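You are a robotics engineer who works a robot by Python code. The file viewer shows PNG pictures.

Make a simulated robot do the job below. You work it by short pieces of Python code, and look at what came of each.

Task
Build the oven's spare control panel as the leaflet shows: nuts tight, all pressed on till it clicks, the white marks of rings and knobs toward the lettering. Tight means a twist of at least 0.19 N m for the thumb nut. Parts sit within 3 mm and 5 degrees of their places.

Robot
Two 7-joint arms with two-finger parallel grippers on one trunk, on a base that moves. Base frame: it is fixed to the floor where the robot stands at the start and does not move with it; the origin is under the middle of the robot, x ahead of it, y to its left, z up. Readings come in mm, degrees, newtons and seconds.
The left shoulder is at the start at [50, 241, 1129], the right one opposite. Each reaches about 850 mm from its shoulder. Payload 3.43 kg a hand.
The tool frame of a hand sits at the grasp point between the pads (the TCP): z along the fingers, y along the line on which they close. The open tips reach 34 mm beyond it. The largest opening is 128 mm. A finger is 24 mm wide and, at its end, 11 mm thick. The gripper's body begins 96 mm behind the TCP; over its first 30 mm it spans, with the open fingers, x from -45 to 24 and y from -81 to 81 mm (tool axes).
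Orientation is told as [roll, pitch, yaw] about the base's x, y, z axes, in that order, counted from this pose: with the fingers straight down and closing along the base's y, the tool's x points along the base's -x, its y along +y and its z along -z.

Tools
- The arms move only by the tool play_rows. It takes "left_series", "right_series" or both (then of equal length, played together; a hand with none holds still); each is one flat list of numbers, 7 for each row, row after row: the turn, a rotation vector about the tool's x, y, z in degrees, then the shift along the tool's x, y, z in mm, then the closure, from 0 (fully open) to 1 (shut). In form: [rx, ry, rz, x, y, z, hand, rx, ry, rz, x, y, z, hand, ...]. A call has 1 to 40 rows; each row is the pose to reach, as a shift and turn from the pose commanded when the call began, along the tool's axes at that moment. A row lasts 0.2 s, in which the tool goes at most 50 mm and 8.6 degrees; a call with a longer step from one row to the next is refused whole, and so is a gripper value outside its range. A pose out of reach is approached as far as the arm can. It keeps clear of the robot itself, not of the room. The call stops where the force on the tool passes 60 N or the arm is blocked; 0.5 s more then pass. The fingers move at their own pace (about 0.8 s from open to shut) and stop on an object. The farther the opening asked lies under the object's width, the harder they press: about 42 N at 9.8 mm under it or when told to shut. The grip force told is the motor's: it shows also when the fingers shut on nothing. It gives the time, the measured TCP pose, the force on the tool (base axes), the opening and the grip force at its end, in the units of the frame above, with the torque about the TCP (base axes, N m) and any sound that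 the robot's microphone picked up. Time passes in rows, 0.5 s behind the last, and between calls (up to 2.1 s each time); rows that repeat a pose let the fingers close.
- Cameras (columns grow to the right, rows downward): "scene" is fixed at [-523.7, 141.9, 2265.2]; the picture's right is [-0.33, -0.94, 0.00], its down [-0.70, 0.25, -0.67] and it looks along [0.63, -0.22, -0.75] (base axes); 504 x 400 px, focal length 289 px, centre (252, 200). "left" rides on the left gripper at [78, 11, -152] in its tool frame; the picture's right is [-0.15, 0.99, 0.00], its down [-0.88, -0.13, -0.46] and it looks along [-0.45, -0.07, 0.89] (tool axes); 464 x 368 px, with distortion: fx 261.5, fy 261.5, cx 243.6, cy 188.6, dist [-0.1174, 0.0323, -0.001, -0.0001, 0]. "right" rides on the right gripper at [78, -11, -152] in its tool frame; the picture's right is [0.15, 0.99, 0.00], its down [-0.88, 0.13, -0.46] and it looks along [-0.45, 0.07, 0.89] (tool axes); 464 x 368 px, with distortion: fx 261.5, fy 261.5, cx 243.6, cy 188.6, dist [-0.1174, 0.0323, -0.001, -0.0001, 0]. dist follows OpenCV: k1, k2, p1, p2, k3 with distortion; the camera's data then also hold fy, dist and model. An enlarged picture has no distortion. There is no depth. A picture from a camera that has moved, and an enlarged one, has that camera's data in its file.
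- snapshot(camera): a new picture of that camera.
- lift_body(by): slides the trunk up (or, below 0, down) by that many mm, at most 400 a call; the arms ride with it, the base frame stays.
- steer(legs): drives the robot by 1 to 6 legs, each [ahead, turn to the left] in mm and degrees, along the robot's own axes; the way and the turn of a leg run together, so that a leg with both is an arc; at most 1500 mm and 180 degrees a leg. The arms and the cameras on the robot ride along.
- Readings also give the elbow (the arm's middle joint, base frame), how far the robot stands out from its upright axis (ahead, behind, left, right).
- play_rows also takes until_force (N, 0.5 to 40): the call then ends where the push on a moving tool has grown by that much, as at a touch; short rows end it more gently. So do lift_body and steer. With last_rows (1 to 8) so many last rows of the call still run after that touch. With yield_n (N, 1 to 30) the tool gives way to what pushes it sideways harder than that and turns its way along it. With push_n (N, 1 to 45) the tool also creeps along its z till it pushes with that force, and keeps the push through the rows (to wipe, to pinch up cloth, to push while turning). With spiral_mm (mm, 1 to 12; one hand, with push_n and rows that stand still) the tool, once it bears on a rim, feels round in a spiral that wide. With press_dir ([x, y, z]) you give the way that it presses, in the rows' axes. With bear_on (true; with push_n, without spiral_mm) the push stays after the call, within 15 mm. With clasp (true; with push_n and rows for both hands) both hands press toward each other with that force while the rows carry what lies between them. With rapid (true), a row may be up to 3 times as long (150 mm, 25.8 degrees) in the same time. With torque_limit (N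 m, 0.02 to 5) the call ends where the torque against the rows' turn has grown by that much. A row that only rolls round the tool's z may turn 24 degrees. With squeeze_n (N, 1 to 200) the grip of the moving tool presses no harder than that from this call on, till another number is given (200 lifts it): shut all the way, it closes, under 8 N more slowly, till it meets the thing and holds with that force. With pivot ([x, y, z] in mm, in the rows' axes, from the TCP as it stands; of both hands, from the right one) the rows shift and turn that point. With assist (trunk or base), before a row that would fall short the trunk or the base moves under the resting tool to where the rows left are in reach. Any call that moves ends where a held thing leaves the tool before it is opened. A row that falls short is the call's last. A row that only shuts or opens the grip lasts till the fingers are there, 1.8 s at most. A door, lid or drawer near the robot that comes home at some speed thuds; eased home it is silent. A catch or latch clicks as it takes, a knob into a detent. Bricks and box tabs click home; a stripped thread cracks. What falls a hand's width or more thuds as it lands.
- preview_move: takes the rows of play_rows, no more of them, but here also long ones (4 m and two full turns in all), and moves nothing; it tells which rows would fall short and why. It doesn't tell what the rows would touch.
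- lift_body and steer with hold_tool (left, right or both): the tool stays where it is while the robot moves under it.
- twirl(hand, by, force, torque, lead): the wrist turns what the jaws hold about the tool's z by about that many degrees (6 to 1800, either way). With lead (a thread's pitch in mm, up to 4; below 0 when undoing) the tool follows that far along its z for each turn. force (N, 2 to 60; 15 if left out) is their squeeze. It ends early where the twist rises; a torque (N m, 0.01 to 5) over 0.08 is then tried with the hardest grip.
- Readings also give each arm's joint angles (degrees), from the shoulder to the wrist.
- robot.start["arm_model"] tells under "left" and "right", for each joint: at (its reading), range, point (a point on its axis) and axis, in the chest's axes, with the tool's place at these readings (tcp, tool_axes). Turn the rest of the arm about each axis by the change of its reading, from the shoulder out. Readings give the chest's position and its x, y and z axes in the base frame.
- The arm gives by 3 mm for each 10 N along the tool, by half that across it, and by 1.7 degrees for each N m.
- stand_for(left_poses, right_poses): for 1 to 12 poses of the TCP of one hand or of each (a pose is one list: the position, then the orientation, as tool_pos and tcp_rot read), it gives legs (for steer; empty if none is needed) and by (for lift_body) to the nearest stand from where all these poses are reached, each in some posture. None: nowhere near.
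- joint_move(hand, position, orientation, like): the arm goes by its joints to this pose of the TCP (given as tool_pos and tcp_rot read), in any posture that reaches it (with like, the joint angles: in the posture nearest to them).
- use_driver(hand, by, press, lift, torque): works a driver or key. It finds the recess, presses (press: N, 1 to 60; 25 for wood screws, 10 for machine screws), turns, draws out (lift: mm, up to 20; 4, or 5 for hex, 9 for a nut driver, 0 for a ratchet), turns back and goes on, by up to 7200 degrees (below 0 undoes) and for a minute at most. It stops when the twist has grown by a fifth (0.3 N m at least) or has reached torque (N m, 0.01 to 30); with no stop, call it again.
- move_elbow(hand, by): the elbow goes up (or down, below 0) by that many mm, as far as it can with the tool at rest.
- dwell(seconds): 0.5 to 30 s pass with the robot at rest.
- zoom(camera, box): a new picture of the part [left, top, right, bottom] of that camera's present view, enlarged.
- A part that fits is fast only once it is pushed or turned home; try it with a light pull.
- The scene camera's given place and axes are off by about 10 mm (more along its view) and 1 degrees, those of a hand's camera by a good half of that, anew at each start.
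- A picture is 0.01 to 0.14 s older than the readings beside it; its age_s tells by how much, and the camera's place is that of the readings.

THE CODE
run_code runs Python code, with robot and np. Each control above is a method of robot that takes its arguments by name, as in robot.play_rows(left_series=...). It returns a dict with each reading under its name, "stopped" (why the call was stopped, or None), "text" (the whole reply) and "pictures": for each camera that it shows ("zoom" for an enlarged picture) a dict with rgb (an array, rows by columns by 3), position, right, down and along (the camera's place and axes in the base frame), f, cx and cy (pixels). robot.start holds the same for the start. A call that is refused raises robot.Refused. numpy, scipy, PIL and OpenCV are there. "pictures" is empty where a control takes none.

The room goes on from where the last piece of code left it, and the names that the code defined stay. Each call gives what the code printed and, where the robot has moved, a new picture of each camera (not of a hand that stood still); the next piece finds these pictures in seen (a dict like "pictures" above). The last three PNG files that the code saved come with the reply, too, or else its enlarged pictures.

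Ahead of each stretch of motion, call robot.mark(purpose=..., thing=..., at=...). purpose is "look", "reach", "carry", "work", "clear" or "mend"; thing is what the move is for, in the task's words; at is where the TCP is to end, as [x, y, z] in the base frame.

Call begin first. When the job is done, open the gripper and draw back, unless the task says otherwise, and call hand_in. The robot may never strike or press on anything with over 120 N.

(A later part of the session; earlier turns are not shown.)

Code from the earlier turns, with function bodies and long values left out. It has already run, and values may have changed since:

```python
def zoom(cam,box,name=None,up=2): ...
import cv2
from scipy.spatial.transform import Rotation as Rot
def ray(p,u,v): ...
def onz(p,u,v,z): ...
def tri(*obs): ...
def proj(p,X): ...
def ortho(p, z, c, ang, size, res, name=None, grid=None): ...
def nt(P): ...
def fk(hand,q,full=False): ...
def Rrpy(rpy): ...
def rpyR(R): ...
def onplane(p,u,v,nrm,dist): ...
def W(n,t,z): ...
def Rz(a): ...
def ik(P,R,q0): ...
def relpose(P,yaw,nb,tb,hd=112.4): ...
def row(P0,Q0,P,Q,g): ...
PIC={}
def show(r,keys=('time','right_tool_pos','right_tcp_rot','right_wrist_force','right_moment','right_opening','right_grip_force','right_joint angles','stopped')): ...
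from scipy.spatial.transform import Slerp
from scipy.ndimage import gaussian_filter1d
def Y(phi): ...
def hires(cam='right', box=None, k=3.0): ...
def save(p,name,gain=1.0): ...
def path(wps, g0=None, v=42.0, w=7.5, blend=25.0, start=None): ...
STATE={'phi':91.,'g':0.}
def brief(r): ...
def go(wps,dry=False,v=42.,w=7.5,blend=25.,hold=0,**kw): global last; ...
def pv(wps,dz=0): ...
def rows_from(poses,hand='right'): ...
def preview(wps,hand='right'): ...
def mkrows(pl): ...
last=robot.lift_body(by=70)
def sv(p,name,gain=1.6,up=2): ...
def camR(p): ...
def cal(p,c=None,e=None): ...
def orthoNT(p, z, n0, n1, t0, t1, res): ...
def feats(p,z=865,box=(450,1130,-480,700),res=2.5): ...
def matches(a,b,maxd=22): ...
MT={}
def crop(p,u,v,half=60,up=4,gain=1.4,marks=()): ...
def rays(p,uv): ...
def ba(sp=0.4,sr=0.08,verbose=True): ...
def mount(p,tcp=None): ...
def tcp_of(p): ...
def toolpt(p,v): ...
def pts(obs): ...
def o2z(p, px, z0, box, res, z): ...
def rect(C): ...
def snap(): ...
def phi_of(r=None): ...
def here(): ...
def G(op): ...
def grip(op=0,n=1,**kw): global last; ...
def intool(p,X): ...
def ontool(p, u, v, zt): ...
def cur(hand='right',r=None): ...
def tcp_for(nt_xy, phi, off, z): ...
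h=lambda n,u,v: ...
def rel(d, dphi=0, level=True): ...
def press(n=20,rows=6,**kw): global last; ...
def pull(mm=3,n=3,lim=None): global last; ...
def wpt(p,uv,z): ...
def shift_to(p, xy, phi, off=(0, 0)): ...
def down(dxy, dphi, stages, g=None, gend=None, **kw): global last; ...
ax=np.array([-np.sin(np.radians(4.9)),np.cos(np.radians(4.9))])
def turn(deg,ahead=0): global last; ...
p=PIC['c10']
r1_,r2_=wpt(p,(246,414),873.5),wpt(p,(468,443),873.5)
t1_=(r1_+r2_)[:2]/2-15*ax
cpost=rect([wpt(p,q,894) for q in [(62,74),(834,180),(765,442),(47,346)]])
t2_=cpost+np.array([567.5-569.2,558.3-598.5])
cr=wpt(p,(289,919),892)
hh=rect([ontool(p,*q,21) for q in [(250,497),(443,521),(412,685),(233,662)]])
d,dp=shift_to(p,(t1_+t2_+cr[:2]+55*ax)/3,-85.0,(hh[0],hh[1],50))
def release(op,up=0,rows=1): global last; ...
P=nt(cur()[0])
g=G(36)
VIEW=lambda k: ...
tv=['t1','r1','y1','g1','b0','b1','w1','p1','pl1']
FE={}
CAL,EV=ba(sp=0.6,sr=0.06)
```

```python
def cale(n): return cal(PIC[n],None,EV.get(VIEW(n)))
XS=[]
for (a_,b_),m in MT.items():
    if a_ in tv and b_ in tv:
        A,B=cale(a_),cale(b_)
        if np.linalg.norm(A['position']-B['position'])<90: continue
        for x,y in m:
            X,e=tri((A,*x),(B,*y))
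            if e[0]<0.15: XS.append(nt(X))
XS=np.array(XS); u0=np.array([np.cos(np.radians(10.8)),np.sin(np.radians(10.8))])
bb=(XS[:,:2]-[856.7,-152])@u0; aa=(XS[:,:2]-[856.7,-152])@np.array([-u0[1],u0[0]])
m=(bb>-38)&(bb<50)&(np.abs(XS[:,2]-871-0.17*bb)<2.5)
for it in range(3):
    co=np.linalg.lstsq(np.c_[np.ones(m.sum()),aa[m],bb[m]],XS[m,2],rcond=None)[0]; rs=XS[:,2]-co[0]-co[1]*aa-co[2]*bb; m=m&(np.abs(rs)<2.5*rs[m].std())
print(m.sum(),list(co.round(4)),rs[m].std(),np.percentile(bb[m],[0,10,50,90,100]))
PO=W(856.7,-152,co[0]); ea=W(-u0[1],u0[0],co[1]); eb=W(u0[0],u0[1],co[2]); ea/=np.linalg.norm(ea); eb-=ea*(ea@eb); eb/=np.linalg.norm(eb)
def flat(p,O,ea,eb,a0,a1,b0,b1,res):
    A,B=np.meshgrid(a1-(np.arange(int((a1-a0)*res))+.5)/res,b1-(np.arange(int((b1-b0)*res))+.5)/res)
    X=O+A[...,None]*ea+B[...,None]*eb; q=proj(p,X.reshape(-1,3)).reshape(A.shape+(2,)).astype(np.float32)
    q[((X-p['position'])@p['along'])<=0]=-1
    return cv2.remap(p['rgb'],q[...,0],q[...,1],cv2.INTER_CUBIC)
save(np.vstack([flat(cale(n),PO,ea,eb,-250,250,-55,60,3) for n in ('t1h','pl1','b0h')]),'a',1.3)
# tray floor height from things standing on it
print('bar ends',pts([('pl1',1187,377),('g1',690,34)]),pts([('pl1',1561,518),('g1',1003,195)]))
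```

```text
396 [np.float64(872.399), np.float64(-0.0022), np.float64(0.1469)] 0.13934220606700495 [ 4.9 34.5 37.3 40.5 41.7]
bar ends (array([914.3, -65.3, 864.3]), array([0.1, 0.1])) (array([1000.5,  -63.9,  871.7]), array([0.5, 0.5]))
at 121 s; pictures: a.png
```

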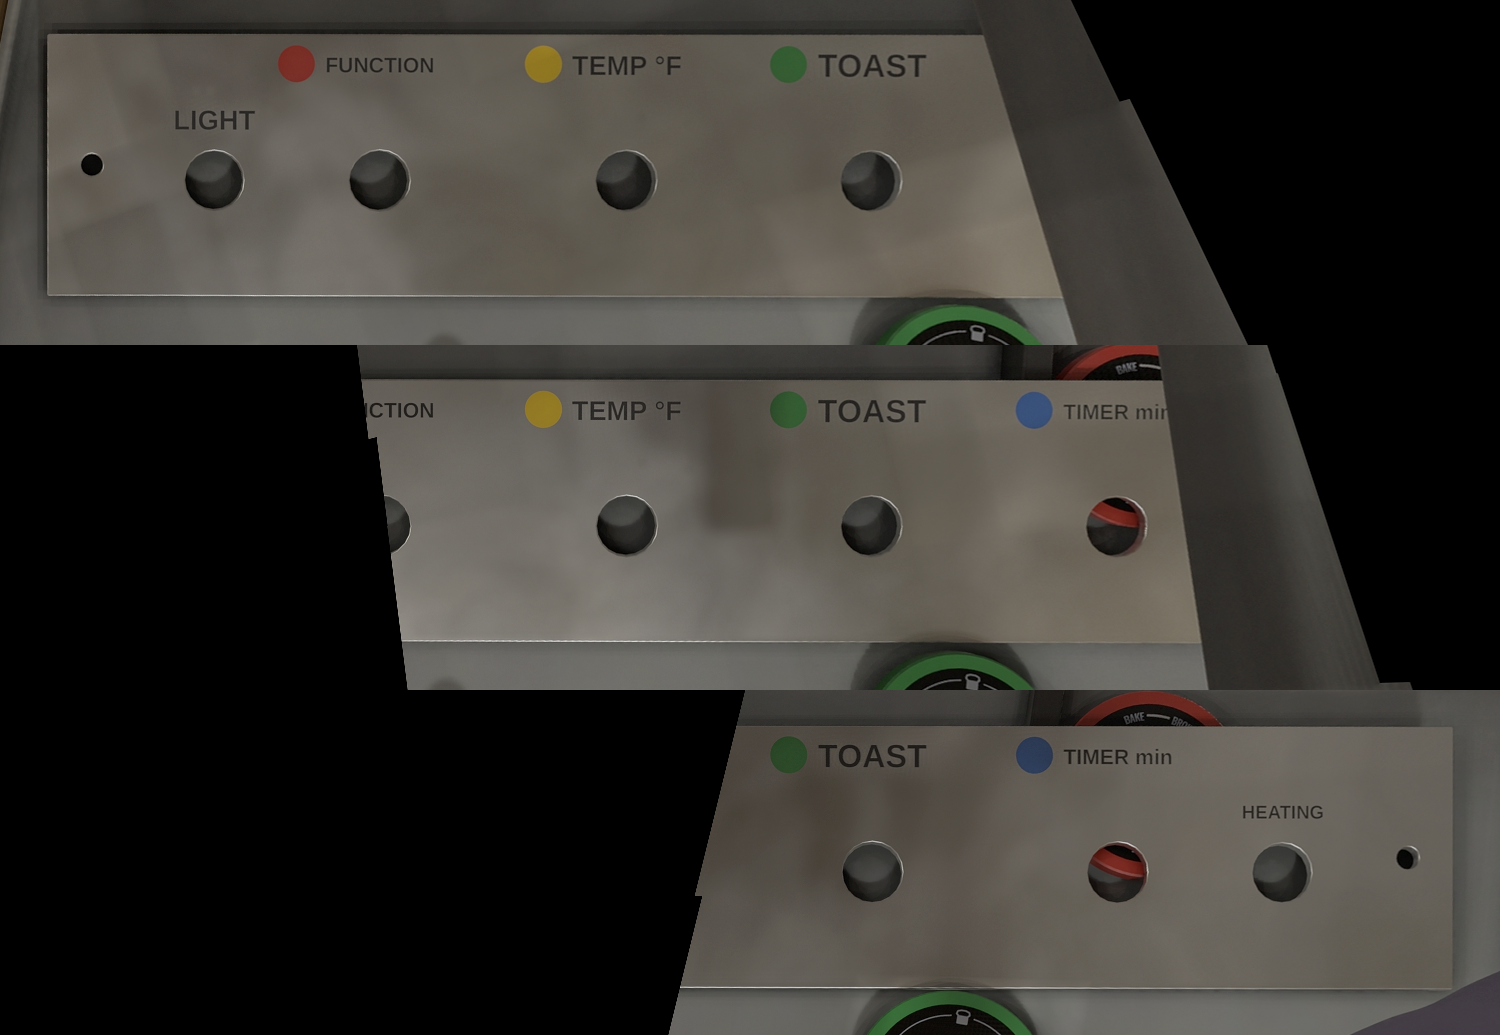

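```python
def moveto(P1,Q1,stages=None,g=None,n=None,gend=None,**kw):
    # straight move to a full pose; stages = [(fraction of the way, rows)], the turn and the sideways part are done in the first stage
    global last
    P,Q=cur(); g=STATE['g'] if g is None else g; sl=Slerp([0,1],Rot.from_matrix(np.array([Q,Q1]))); pl=[]; f0=0
    for i,(f1,k) in enumerate(stages):
        for j in range(1,k+1):
            f=f0+(f1-f0)*j/k; s=j/k if i==0 else 1.
            pl.append((np.r_[P[:2]+(P1-P)[:2]*s,P[2]+(P1-P)[2]*f],sl(s).as_matrix(),g))
        f0=f1
    if gend is not None: pl+=[pl[-1],(pl[-1][0],pl[-1][1],gend)]; g=gend
    last=robot.play_rows(right_series=rows_from(pl),**kw); STATE['g']=g; brief(last); here()
    ph=phi_of(); STATE['phi']=ph+360*round((STATE['phi']-ph)/360); return last
eh=W(-u0[1],u0[0],0); bh=W(u0[0],u0[1],0)
Qg=Rot.from_rotvec(-eh*np.radians(1.5)).as_matrix()@Y(-79.25)
Cw=PO+5.0*bh; Cw[2]=863.5
Pg=Cw-Qg@np.array([0,0,34.])
print(nt(Pg), nt(cur()[0]), EV['pl1'])
Pg[2]=894
moveto(Pg,Qg,[(0.72,4),(1,9)],g=G(100),until_force=3)
PIC['pl2']=hires('right',[120,100,360,230],5); save(PIC['pl2'],'a',1.4)
```

```text
[ 860.7 -151.2  897.5] [ 859.8 -151.2  946.2] [ 0.8 -0.9  0.  -0.  -0.   0. ]
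t 124.5 ntz [ 861.3 -151.   899.6] rpy [1.3, 0.3, -56.8] phi -79.2 F [0.2, -0.2, 0.9] M [0.0, 0.04, -0.03] open 99.9 grip 0.1 q [72.9, 114.5, -94.5, 97.2, -85.7, 68.1, -55.7] chest 1209.6
  >> right joints allow a turn about the tool's z of: [220.0, -110.0]
  >> stopped in row 12 (right hand): the force on the tool changed by as much as was asked; the commanded pose now lies on the row's line, as far along as the tool got
   cam-tcp [ 861.21 -150.79  899.56] tilt [1.33 0.29] phi -79.25
at 124 s; pictures: scene, right, a.png
```

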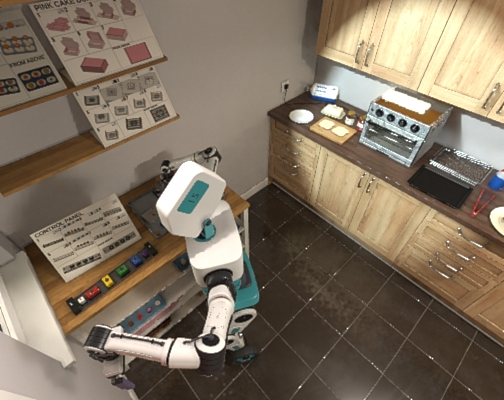

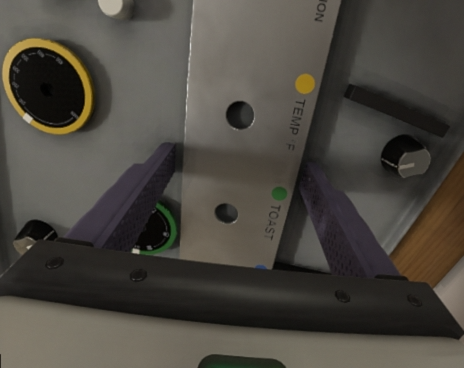

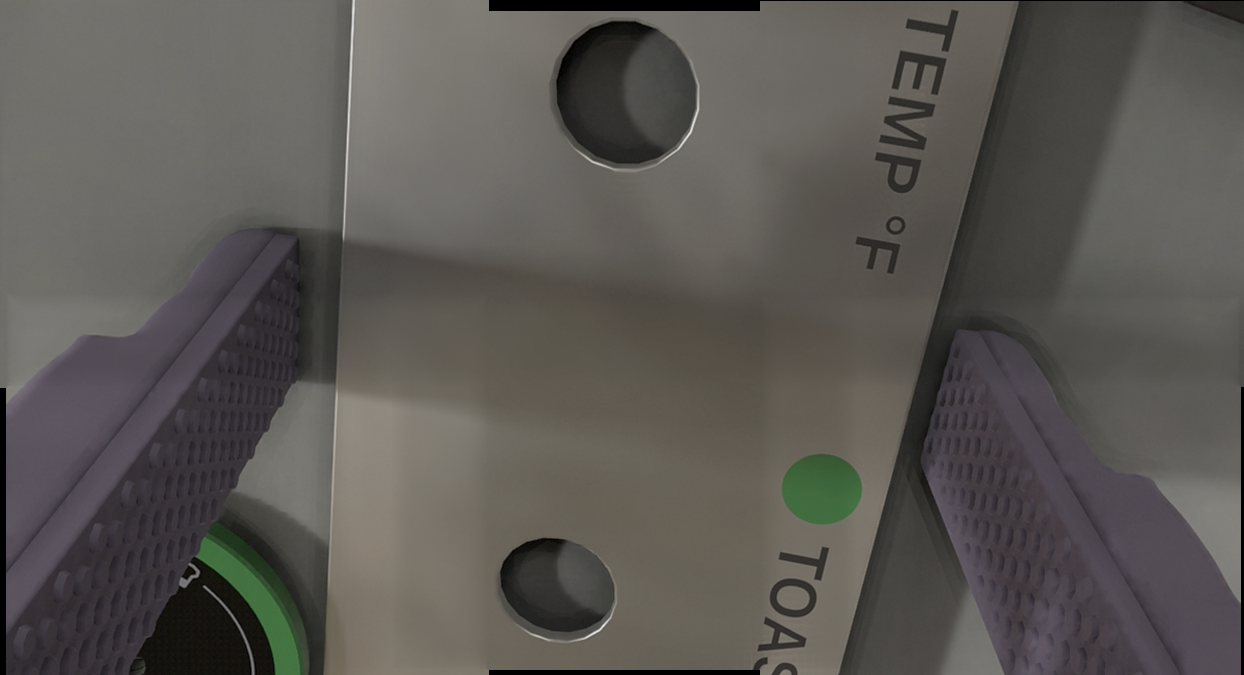

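```python
p=PIC['pl2']; nrm=np.cross(eb,ea); nrm*=np.sign(nrm[2])
for q in [(348,100),(330,550),(993,100),(858,600),(625,95),(558,588)]:
    X=onplane(cal(p),*q,nrm,PO@nrm); print(q,intool(p,X))
```

```text
(348, 100) [ 33.6 -43.8  32. ]
(330, 550) [-41.3 -43.6  31.4]
(993, 100) [48.8 42.8 21.4]
(858, 600) [-31.3  42.7  20.9]
(625, 95) [41.  -5.4 27.3]
(558, 588) [-40.   -5.1  26.7]
at 124 s; pictures: none, as the robot has not moved
```

```python
last=robot.play_rows(right_series=[0,0,0,0,0,1.2,G(92), 0,0,0,0,0,1.2,G(70),0,0,0,0,0,1.2,G(70),0,0,0,0,0,1.2,G(70)],squeeze_n=28); STATE['g']=G(70); brief(last); here()
PIC['pl3']=hires('right',[120,100,360,230],5); save(PIC['pl3'],'a',1.4)
```

```text
t 125.8 ntz [ 859.7 -151.9  900.2] rpy [1.4, 0.1, -56.9] phi -79.3 F [-3.6, -1.6, 5.0] M [-0.04, -0.04, 0.0] open 87.2 grip 24.8 q [72.8, 114.7, -94.5, 97.5, -85.8, 67.8, -55.4] chest 1208.5
  >> right_mean force: [-2.56, -1.55, 4.02]
  >> right joints allow a turn about the tool's z of: [220.0, -110.0]
   cam-tcp [ 860.28 -151.83  900.08] tilt [1.48 0.2 ] phi -79.38
at 126 s; pictures: scene, right, a.png
```

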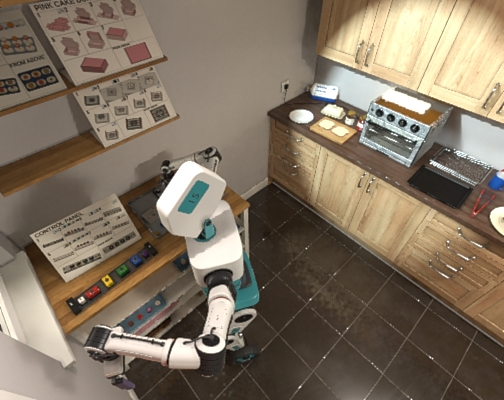

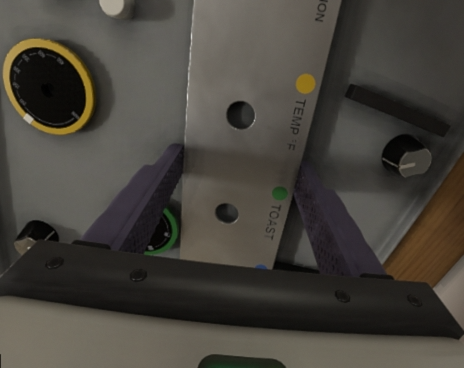

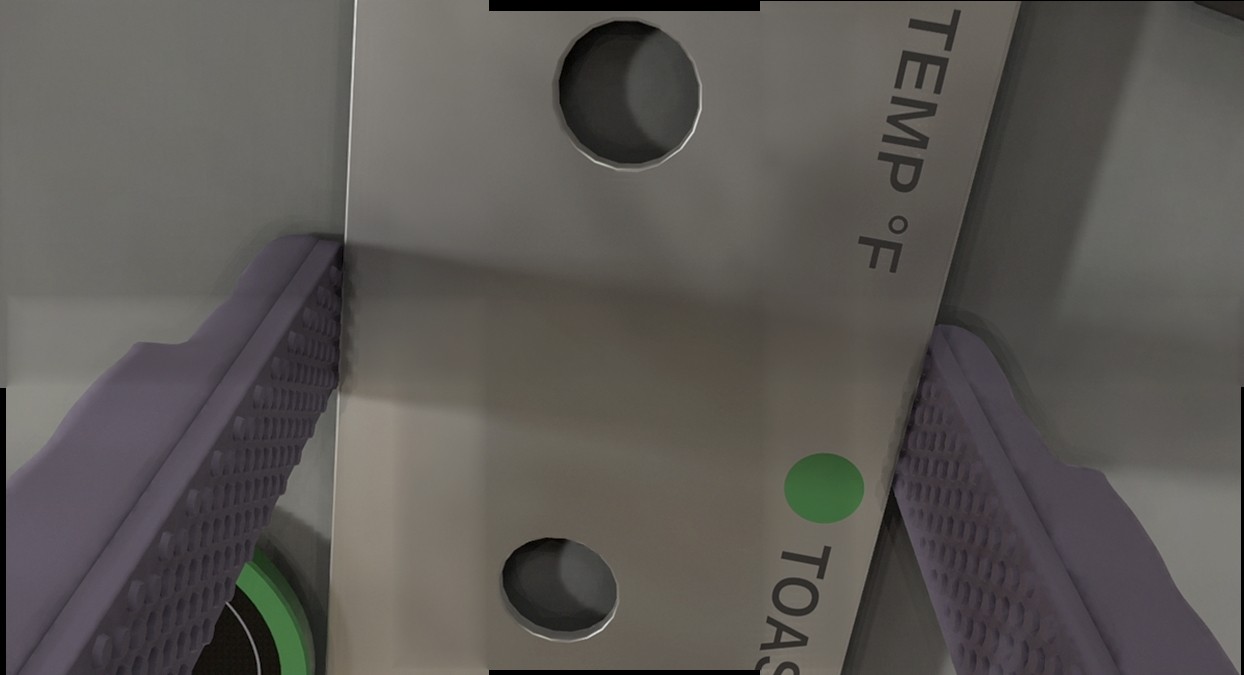

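```python
robot.mark(purpose='carry',thing='plate',at=W(588,381,925).tolist())
P,Q=cur(); moveto(P+[0,0,10],Q,[(1,5)])
PIC['pl4']=hires('right',[120,100,360,230],5); save(PIC['pl4'],'a',1.4)
```

```text
t 127.1 ntz [ 862.1 -151.6  909.3] rpy [1.5, 0.2, -56.9] phi -79.3 F [0.3, 0.8, -3.1] M [0.01, -0.04, 0.02] open 87.2 grip 24.3 q [72.6, 115.1, -92.6, 97.8, -85.7, 69.5, -55.4] chest 1208.8
  >> right joints allow a turn about the tool's z of: [220.0, -110.0]
   cam-tcp [ 861.14 -150.88  908.94] tilt [1.53 0.2 ] phi -79.35
at 127 s; pictures: scene, right, a.png
```

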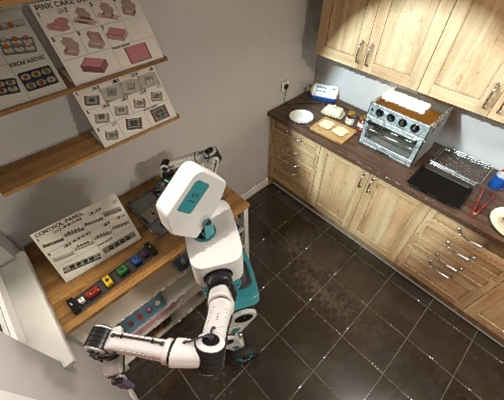

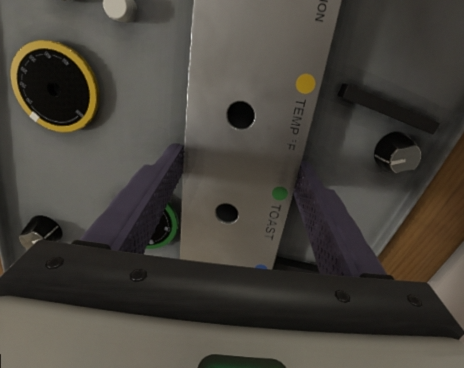

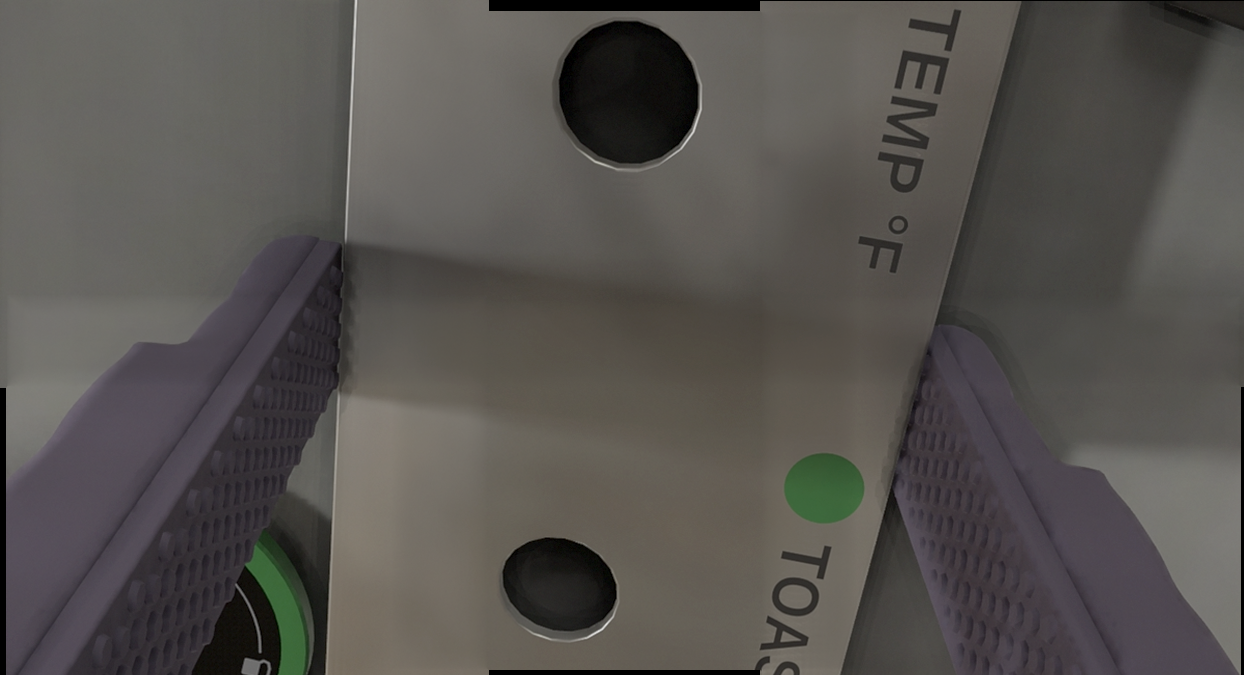

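```python
P2,Q2=tcp_of(PIC['pl2']); n_t=Q2.T@nrm; d_t=n_t@intool(PIC['pl2'],PO)
def edge_pts(p,u_guess,vs,half=10):
    g=cv2.cvtColor(p['rgb'],cv2.COLOR_RGB2GRAY).astype(float); out=[]
    for v in vs:
        u=int(u_guess(v)); pr=g[v-3:v+4,u-half:u+half+1].mean(0); gr=np.abs(np.diff(pr)); i=int(np.argmax(gr)); i0,i1=max(0,i-1),min(len(gr),i+2)
        out.append((u-half+0.5+(gr[i0:i1]*np.arange(i0,i1)).sum()/gr[i0:i1].sum(),v))
    return out
def on_plate(p,uv):
    P,Q=tcp_of(p); o,d=ray(cal(p),*uv); o=Q.T@(o-P); d=Q.T@d; return o+d*(d_t-o@n_t)/(d@n_t)
p=PIC['pl4']
for nm,fn,vs in (('front',lambda v:356-v*29/675,list(range(10,230,20))+list(range(420,500,20))),('back',lambda v:1022-v*180/675,list(range(20,310,20))+list(range(520,670,20)))):
    E=np.array([on_plate(p,q) for q in edge_pts(p,fn,vs,7)]); c_=np.polyfit(E[:,0],E[:,1],1); print(nm,'yaw in tool %.3f'%np.degrees(c_[0]),'y0 %.2f'%c_[1],'sd %.2f'%np.std(E[:,1]-np.polyval(c_,E[:,0])))
with np.printoptions(precision=2):
    print('holes',on_plate(p,(627.5,95)),on_plate(p,(559.5,589)),'n',n_t*100, 'ea',Q2.T@ea*100)
    for n,q,z in [('c1a',(84/2,381/2),0),('c6',(258,543),0),('c8',(366,1049),0),('c11',(683,834),0),('c1b',(772/2,491/2),0),('c2',(777,174),0),('c9',(563,660),0),('c10',(440,301),0)]:
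        print(n,wpt(PIC[n],q,913.3),wpt(PIC[n],q,914.3))
    print(tri(*[(cal(PIC[n]),*q) for n,q in [('c1a',(42,190.5)),('c6',(258,543)),('c8',(366,1049)),('c11',(683,834))]])[0][2], tri(*[(cal(PIC[n]),*q) for n,q in [('c1b',(386,245.5)),('c2',(777,174)),('c9',(563,660)),('c10',(440,301))]])[0][2])
```

```text
front yaw in tool 0.056 y0 -43.51 sd 0.03
back yaw in tool 0.011 y0 43.01 sd 0.01
holes [41.1  -5.06 27.28] [-40.14  -4.87  26.69] n [  0.69 -12.19 -99.25] ea [100.    -0.18   0.72]
c1a [606.45 161.93 913.3 ] [606.06 162.58 914.3 ]
c6 [607.15 161.89 913.3 ] [606.63 162.35 914.3 ]
c8 [606.04 163.17 913.3 ] [605.91 163.86 914.3 ]
c11 [607.31 162.63 913.3 ] [606.92 163.47 914.3 ]
c1b [568.51 598.62 913.3 ] [568.25 597.78 914.3 ]
c2 [569.12 600.03 913.3 ] [569.06 599.95 914.3 ]
c9 [567.31 600.21 913.3 ] [567.22 600.43 914.3 ]
c10 [568.72 599.88 913.3 ] [568.61 600.12 914.3 ]
913.6835488918457 912.0232460416269
at 127 s; pictures: none, as the robot has not moved
```

```python
def gop(wps,v=42.,w=7.5,blend=25.,dry=False,**kw):
    global last
    P0,Q0=cur()
    K=np.array([np.r_[P0,0,0,0,STATE['g']]]+[np.r_[P,np.degrees(Rot.from_matrix(Q@Q0.T).as_rotvec()),g] for P,Q,g in wps])
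    d=np.diff(K,axis=0); c=np.maximum(np.maximum(np.linalg.norm(d[:,:3],axis=1)/v,np.linalg.norm(d[:,3:6],axis=1)/w),1e-3)
    s=np.r_[0,np.cumsum(c)]; S=s[-1]; ss=np.linspace(0,S,800); D=np.stack([np.interp(ss,s,K[:,i]) for i in range(7)],1)
    if len(wps)>1:
        sg=min(blend/v,S/6)/(ss[1]-ss[0]); pad=min(int(4*sg)+1,799)
        D=gaussian_filter1d(np.r_[2*D[0]-D[pad:0:-1],D,2*D[-1]-D[-2:-pad-2:-1]],sg,axis=0,mode='nearest')[pad:-pad]
    N=max(2,int(np.ceil(S+2))); tt=np.linspace(0,N,2001); ra=min(2.,N/2)
    u=np.cumsum(np.minimum(1,np.minimum(tt,N-tt)/ra)); si=np.interp(np.arange(1,N+1),tt,u/u[-1]*S)
    R=np.stack([np.interp(si,ss,D[:,i]) for i in range(7)],1); R[-1]=K[-1]
    rows=rows_from([(r[:3],Rot.from_rotvec(np.radians(r[3:6])).as_matrix()@Q0,float(np.clip(r[6],0,1))) for r in R])
    t=robot.preview_move(right_series=rows)['text']
    if dry or not t.startswith('every row'): print(N,t); return
    last=robot.play_rows(right_series=rows,**kw); STATE['g']=wps[-1][2]; brief(last); here()
    ph=phi_of(); STATE['phi']=ph+360*round((STATE['phi']-ph)/360); return last
pl_a=np.array([1,0.0005,0.0072]); pl_a/=np.linalg.norm(pl_a); pl_n=n_t-pl_a*(pl_a@n_t); pl_n/=np.linalg.norm(pl_n); pl_b=np.cross(pl_a,pl_n)
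PLT=np.c_[pl_b,pl_a,pl_n]; print(PLT*100,np.linalg.det(PLT))
pl_o=np.array([0.48,-4.97,26.98])+5.0*pl_b
CH=dict(c=np.array([587.7,381.0]),ang=5.01)
def plate_pose(n,t,ztop,ang):
    Q=Rz(22.4+ang)@PLT.T; return W(n,t,ztop)-Q@pl_o,Q
g=STATE['g']
wp=[plate_pose(860,-151,925,10.7),plate_pose(700,-110,936,6),plate_pose(640,40,938,5),plate_pose(590,370,936,5.01),plate_pose(*CH['c'],923,5.01)]
gop([(P,Q,g) for P,Q in wp],v=34,blend=20)
PIC['pl5']=hires('right',[60,0,420,290],4); save(PIC['pl5'],'a',1.4)
```

```text
[[  0.  100.    0.7]
 [ 99.3   0.  -12.2]
 [-12.2   0.7 -99.3]] 1.0000000000000002
t 132.4 ntz [593.1 381.2 947.7] rpy [-7.0, 0.2, -62.6] phi -85.0 F [0.0, 0.7, -2.5] M [0.01, 0.0, 0.04] open 87.2 grip 24.4 q [80.1, 26.4, -77.5, 66.5, -94.4, 92.7, 7.7] chest 1210.2
  >> right joints allow a turn about the tool's z of: [160.0, -180.0]
   cam-tcp [592.73 381.9  947.9 ] tilt [-7.02  0.24] phi -85.10
at 132 s; pictures: scene, right, a.png
```

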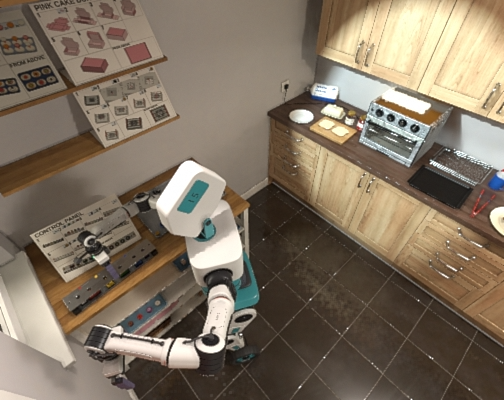

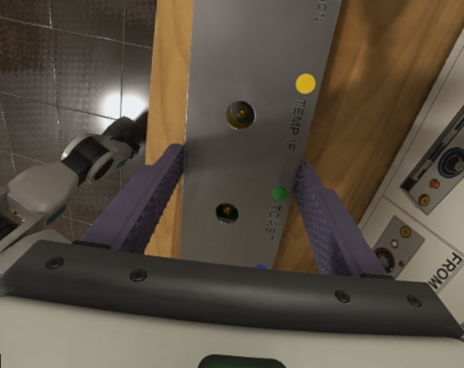

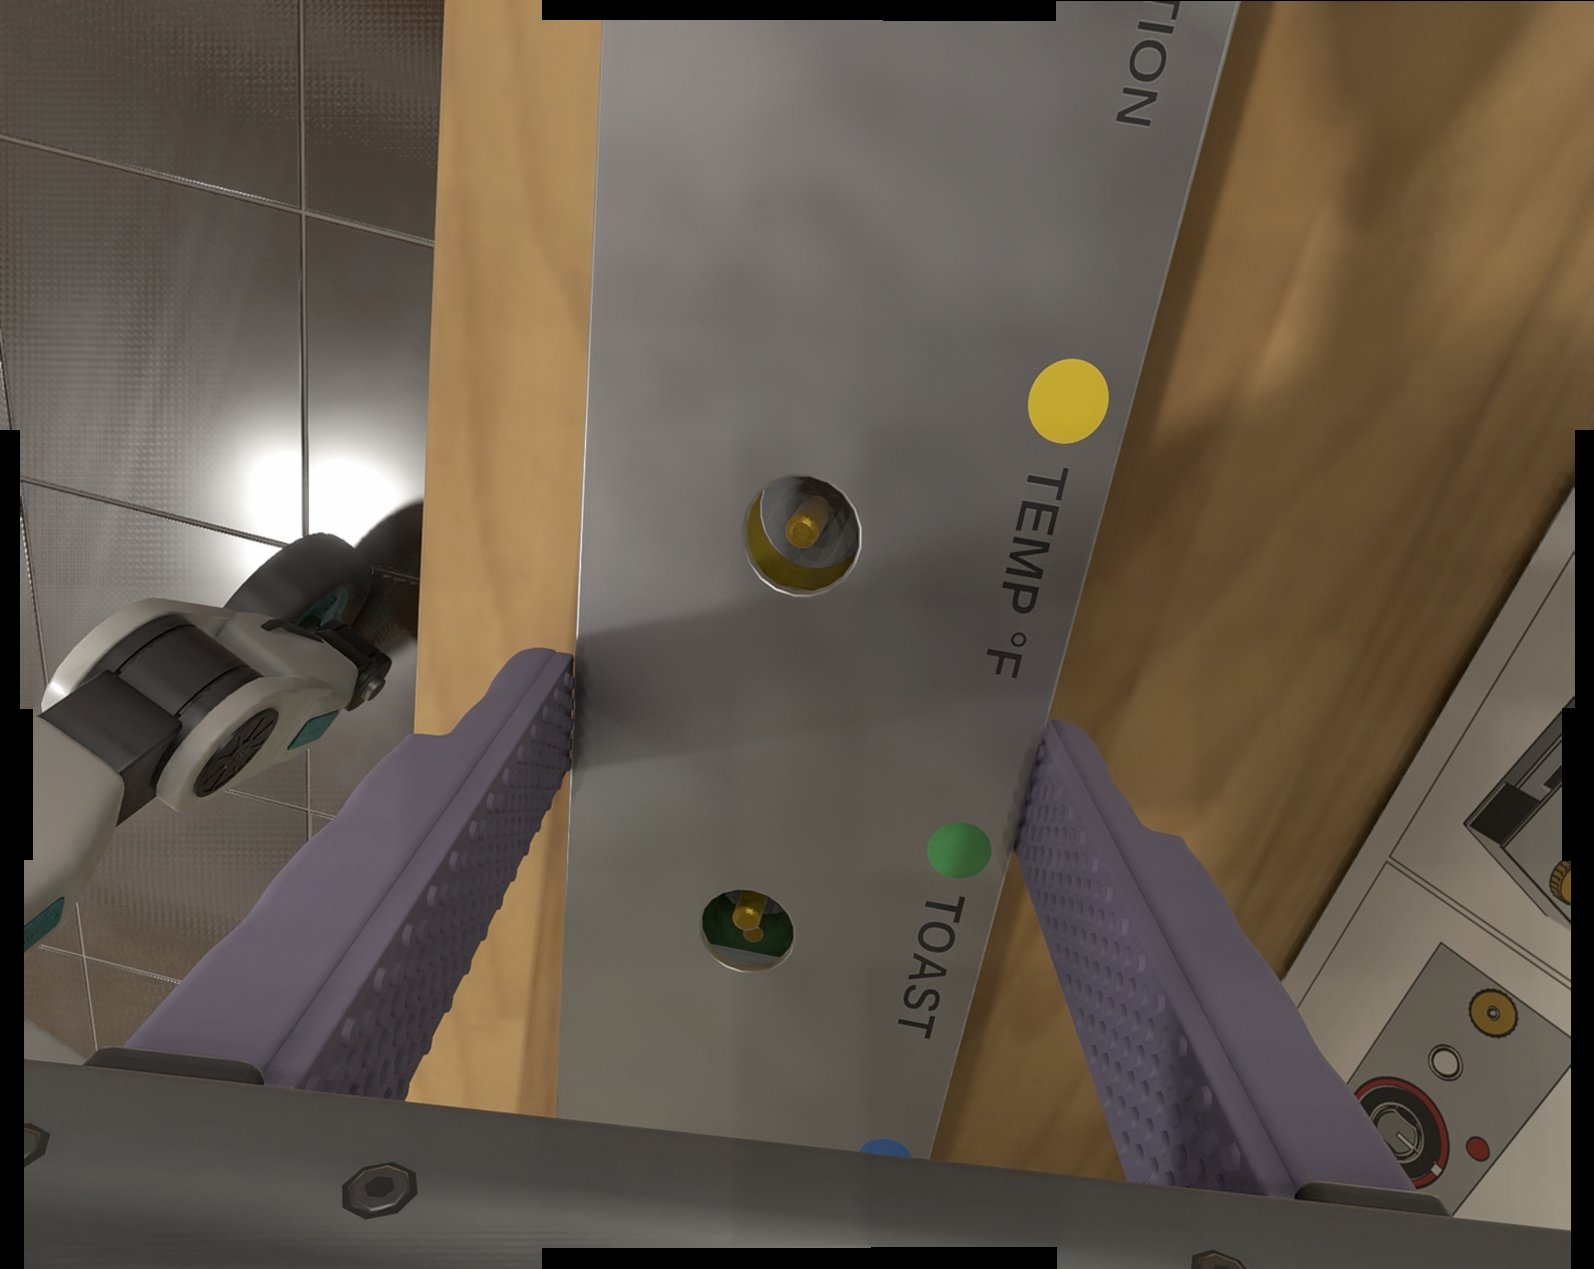

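```python
p=PIC['pl5']
with np.printoptions(precision=2):
    print('holes in tool',on_plate(p,(801.5,535)),on_plate(p,(748,930.5)))
    for nm,fn,vs in (('front',lambda v:602-v*45/1115,list(range(40,620,30))+list(range(820,1100,30))),('back',lambda v:1242-v*312/1155,list(range(20,700,30))+list(range(900,1140,30)))):
        E=np.array([on_plate(p,q) for q in edge_pts(p,fn,vs,7)]); c_=np.polyfit(E[:,0],E[:,1],1); print(nm,'yaw in tool %.3f'%np.degrees(c_[0]),'y0 %.2f'%c_[1],'sd %.2f'%np.std(E[:,1]-np.polyval(c_,E[:,0])))
    ob={'y':[('c11',1140,213),('c5',498,270),('pl5',801,532)],'g':[('c11',948,464),('c6',1200,646),('pl5',747,915)],'b':[('c11',803,654),('c8',426,435)],'r':[('c4',1066,630),('c9',435,1234),('c10',283,1013)]}
    for k,o in ob.items():
        print(k,pts(o)[0],[wpt(PIC[n],(u,v),915.3)[:2] for n,u,v in o])
    for a_ in (219.3,40.8,-40.8,-219.3):
        print(a_,nt(toolpt(p,pl_o+a_*pl_a-(5*pl_b if abs(a_)<100 else 0))))
sc=zoom('scene',[55,235,165,320],'a')
```

```text
holes in tool [41.22 -5.18 27.29] [-40.01  -4.82  26.68]
front yaw in tool 0.028 y0 -43.41 sd 0.15
back yaw in tool -0.020 y0 43.00 sd 0.02
y [579.74 421.73 913.46] [array([579.38, 420.95]), array([579.79, 422.11]), array([579.63, 422.09])]
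g [586.83 339.3  913.11] [array([586.13, 339.13]), array([586.71, 338.19]), array([586.31, 341.39])]
b [592.63 258.29 915.35] [array([592.89, 258.52]), array([592.38, 258.04])]
r [571.36 502.92 913.66] [array([571.61, 501.97]), array([569.97, 504.46]), array([571.54, 504.39])]
219.3 [570.62 601.43 921.46]
40.8 [580.63 423.14 921.85]
-40.8 [587.49 341.83 922.03]
-219.3 [607.46 164.38 922.42]
at 132 s; pictures: a.png
```

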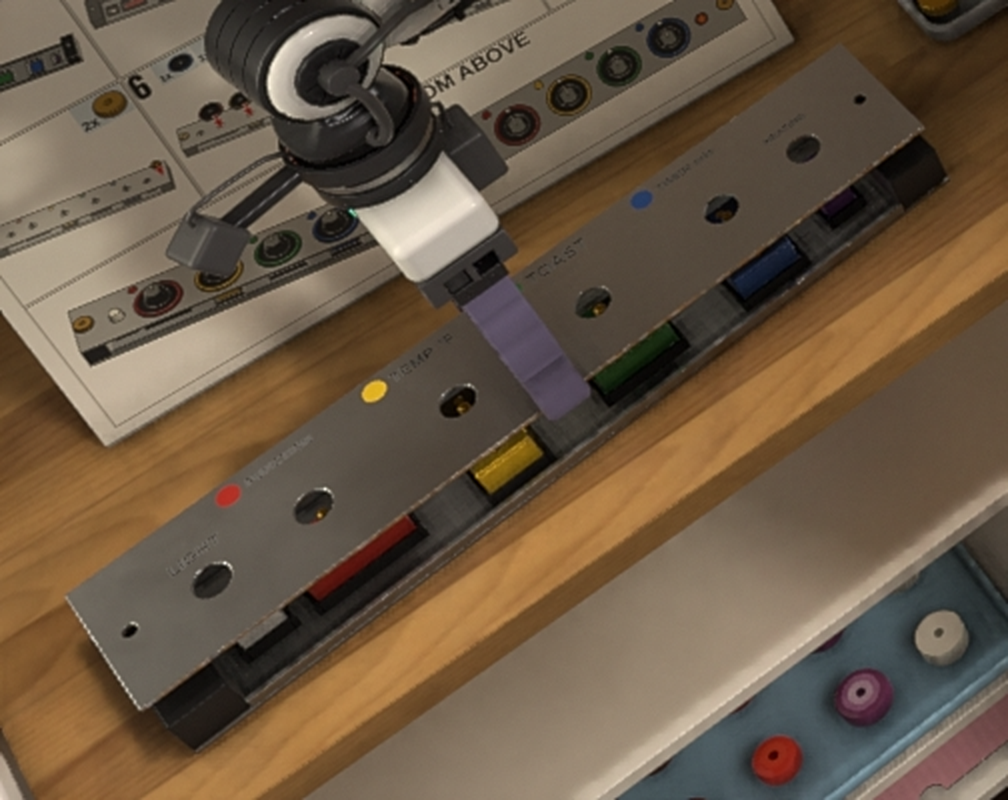

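```python
down([-1.0,-0.8],0.15,[(-5,1.3)],until_force=3)
PIC['pl6']=hires('right',[200,85,280,235],6); save(PIC['pl6'],'a',1.6)
```

```text
t 133.6 ntz [592.1 380.  941.2] rpy [-7.0, 0.3, -62.6] phi -85.0 F [-0.4, -0.4, -2.7] M [0.0, -0.01, -0.04] open 87.2 grip 24.9 q [79.5, 26.7, -77.6, 67.2, -94.7, 92.1, 7.9] chest 1210.2
  >> right joints allow a turn about the tool's z of: [160.0, -180.0]
   cam-tcp [591.53 380.02 941.11] tilt [-6.95  0.28] phi -85.10
at 134 s; pictures: scene, right, a.png
```

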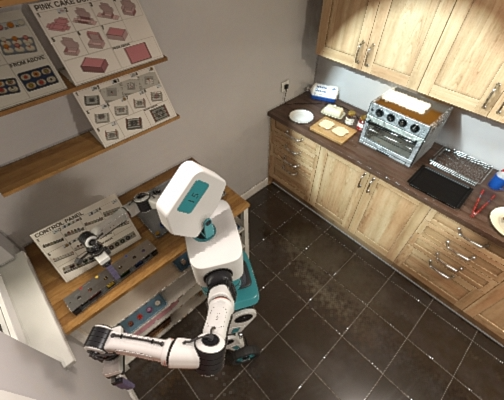

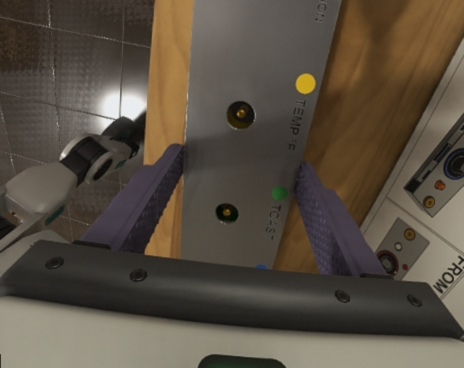

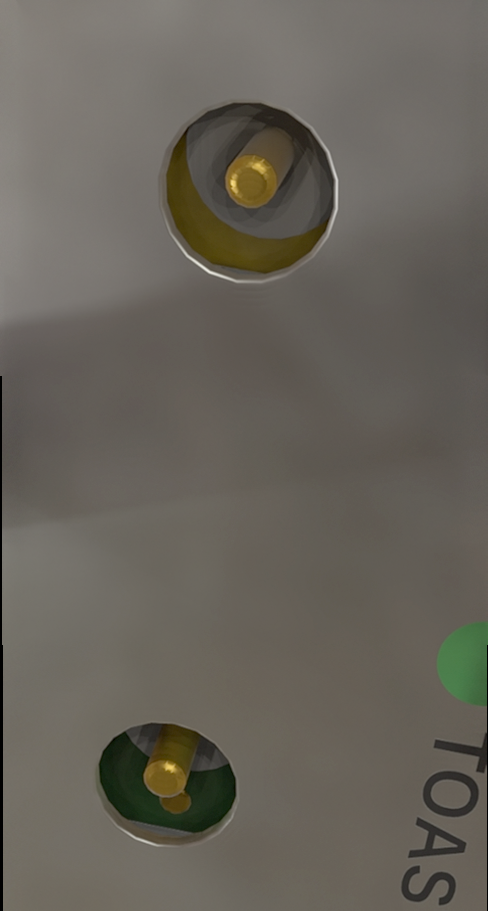

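```python
down([0,0.5],0.08,[(-6,1.2),(-22,2)],until_force=4);
```

```text
t 136.8 ntz [590.9 380.1 925.1] rpy [-7.0, 0.2, -62.6] phi -85.0 F [0.2, -0.7, -1.5] M [0.02, -0.04, 0.02] open 87.2 grip 24.8 q [78.2, 26.2, -78.2, 66.2, -95.5, 90.5, 7.4] chest 1210.2
  >> right joints allow a turn about the tool's z of: [160.0, -180.0]
  >> stopped in row 13 (right hand): the force on the tool changed by as much as was asked; the commanded pose now lies on the row's line, as far along as the tool got
   cam-tcp [591.27 380.42 925.24] tilt [-6.92  0.21] phi -85.03
at 137 s; pictures: scene, right
```

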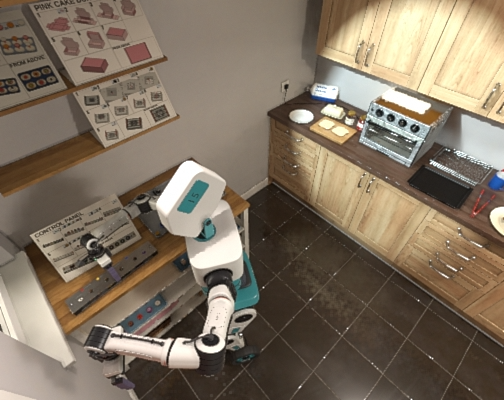

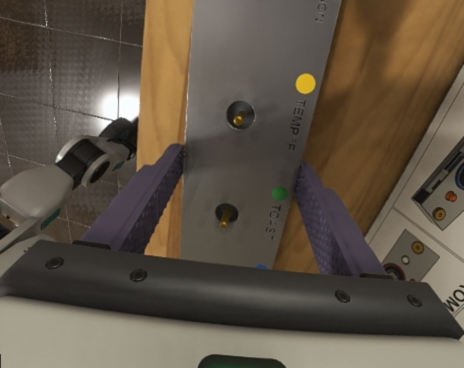

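```python
sc=zoom('scene',[62,262,132,322],'a'); sc2=zoom('scene',[105,232,170,285],'b')
for a_ in (219.3,-219.3): print(a_,nt(toolpt(snap(),pl_o+a_*pl_a)))
```

```text
219.3 [569.5 599.5 898.4]
-219.3 [607.4 162.6 900. ]
at 137 s; pictures: a.png, b.png
```

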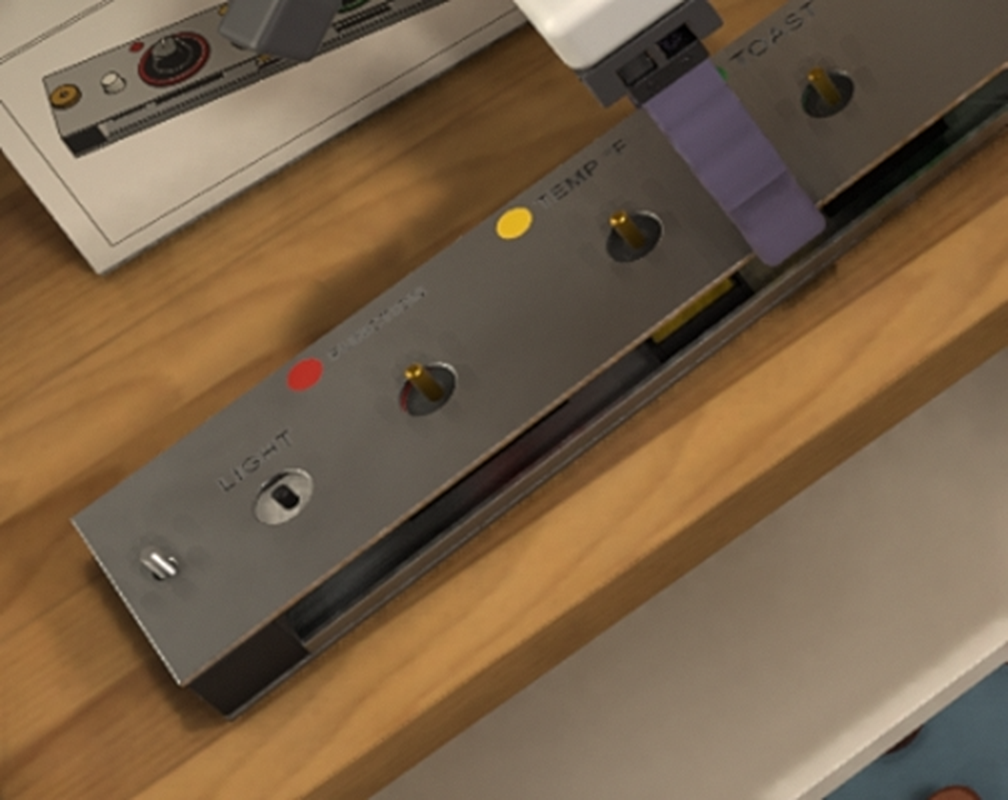

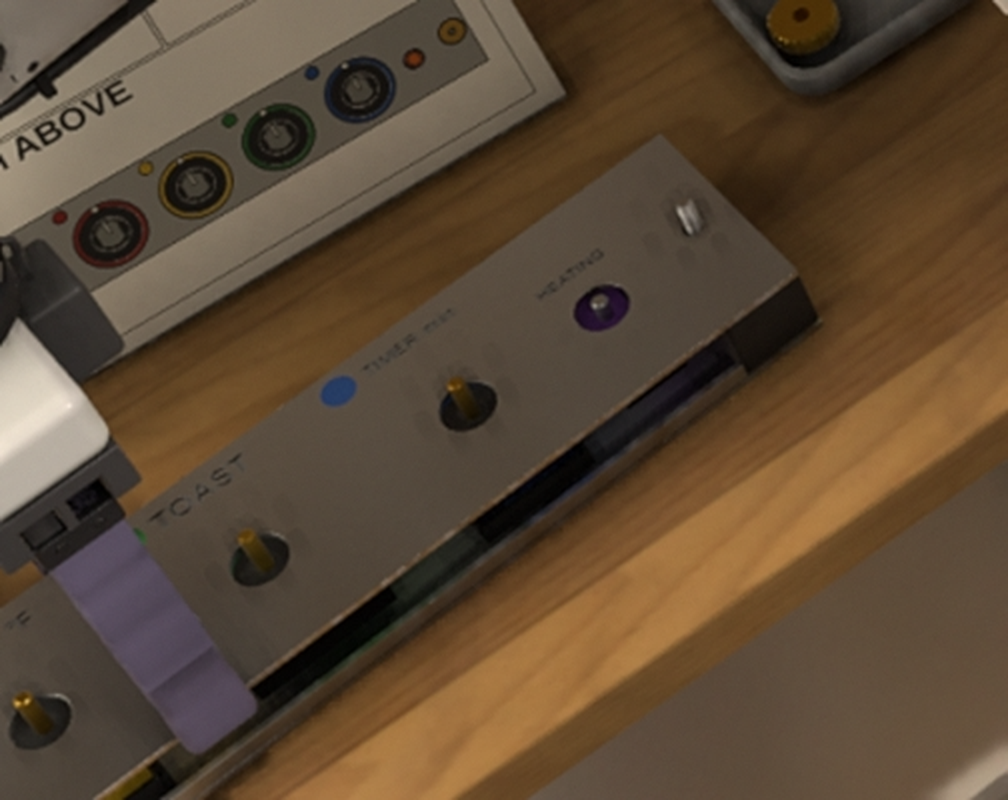

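```python
down([0,0],0,[(-2.4,1.2)])
robot.mark(purpose='clear',thing='plate',at=W(591,380,975).tolist())
last=robot.play_rows(right_series=[0,0,0,0,0,0,G(104)],squeeze_n=200); STATE['g']=G(104); brief(last)
robot.mark(purpose='reach',thing='thumb nut',at=W(716,-65,901).tolist())
P,Q=cur(); g=G(104)
gop([(P+[0,0,50],Q,g),(W(620,250,980),Y(-80),G(90)),(W(690,60,965),Y(-75),G(70))])
PIC['n0']=hires('right',[60,0,420,290],4); save(PIC['n0'],'a',1.4)
```

```text
t 137.3 ntz [590.8 380.  925. ] rpy [-6.9, 0.2, -62.6] phi -85.0 F [0.3, 1.5, 1.8] M [-0.15, -0.03, 0.05] open 87.2 grip 24.5 q [78.1, 26.2, -78.2, 66.3, -95.5, 90.4, 7.4] chest 1210.3
  >> right joints allow a turn about the tool's z of: [160.0, -180.0]
   cam-tcp [591.13 380.35 925.14] tilt [-6.84  0.21] phi -85.03
t 138.5 ntz [590.5 379.9 925.1] rpy [-6.9, 0.2, -62.6] phi -85.0 F [-0.9, 0.1, 0.5] M [0.01, 0.02, 0.0] open 104.0 grip 0.1 q [78.1, 26.2, -78.2, 66.3, -95.5, 90.5, 7.4] chest 1210.3
  >> right_mean force: [0.07, 0.15, -0.78]
  >> right joints allow a turn about the tool's z of: [160.0, -180.0]
t 141.9 ntz [691.9  59.8 961.1] rpy [0.0, 0.3, -52.4] phi -74.8 F [0.6, -0.1, -0.4] M [-0.02, 0.01, -0.03] open 70.4 grip 0.1 q [71.5, 91.2, -74.5, 125.9, -91.4, 87.0, -7.1] chest 1210.2
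  >> right joints allow a turn about the tool's z of: [180.0, -160.0]
   cam-tcp [692.08  60.68 960.69] tilt [0.01 0.31] phi -74.78
at 142 s; pictures: scene, right, a.png
```

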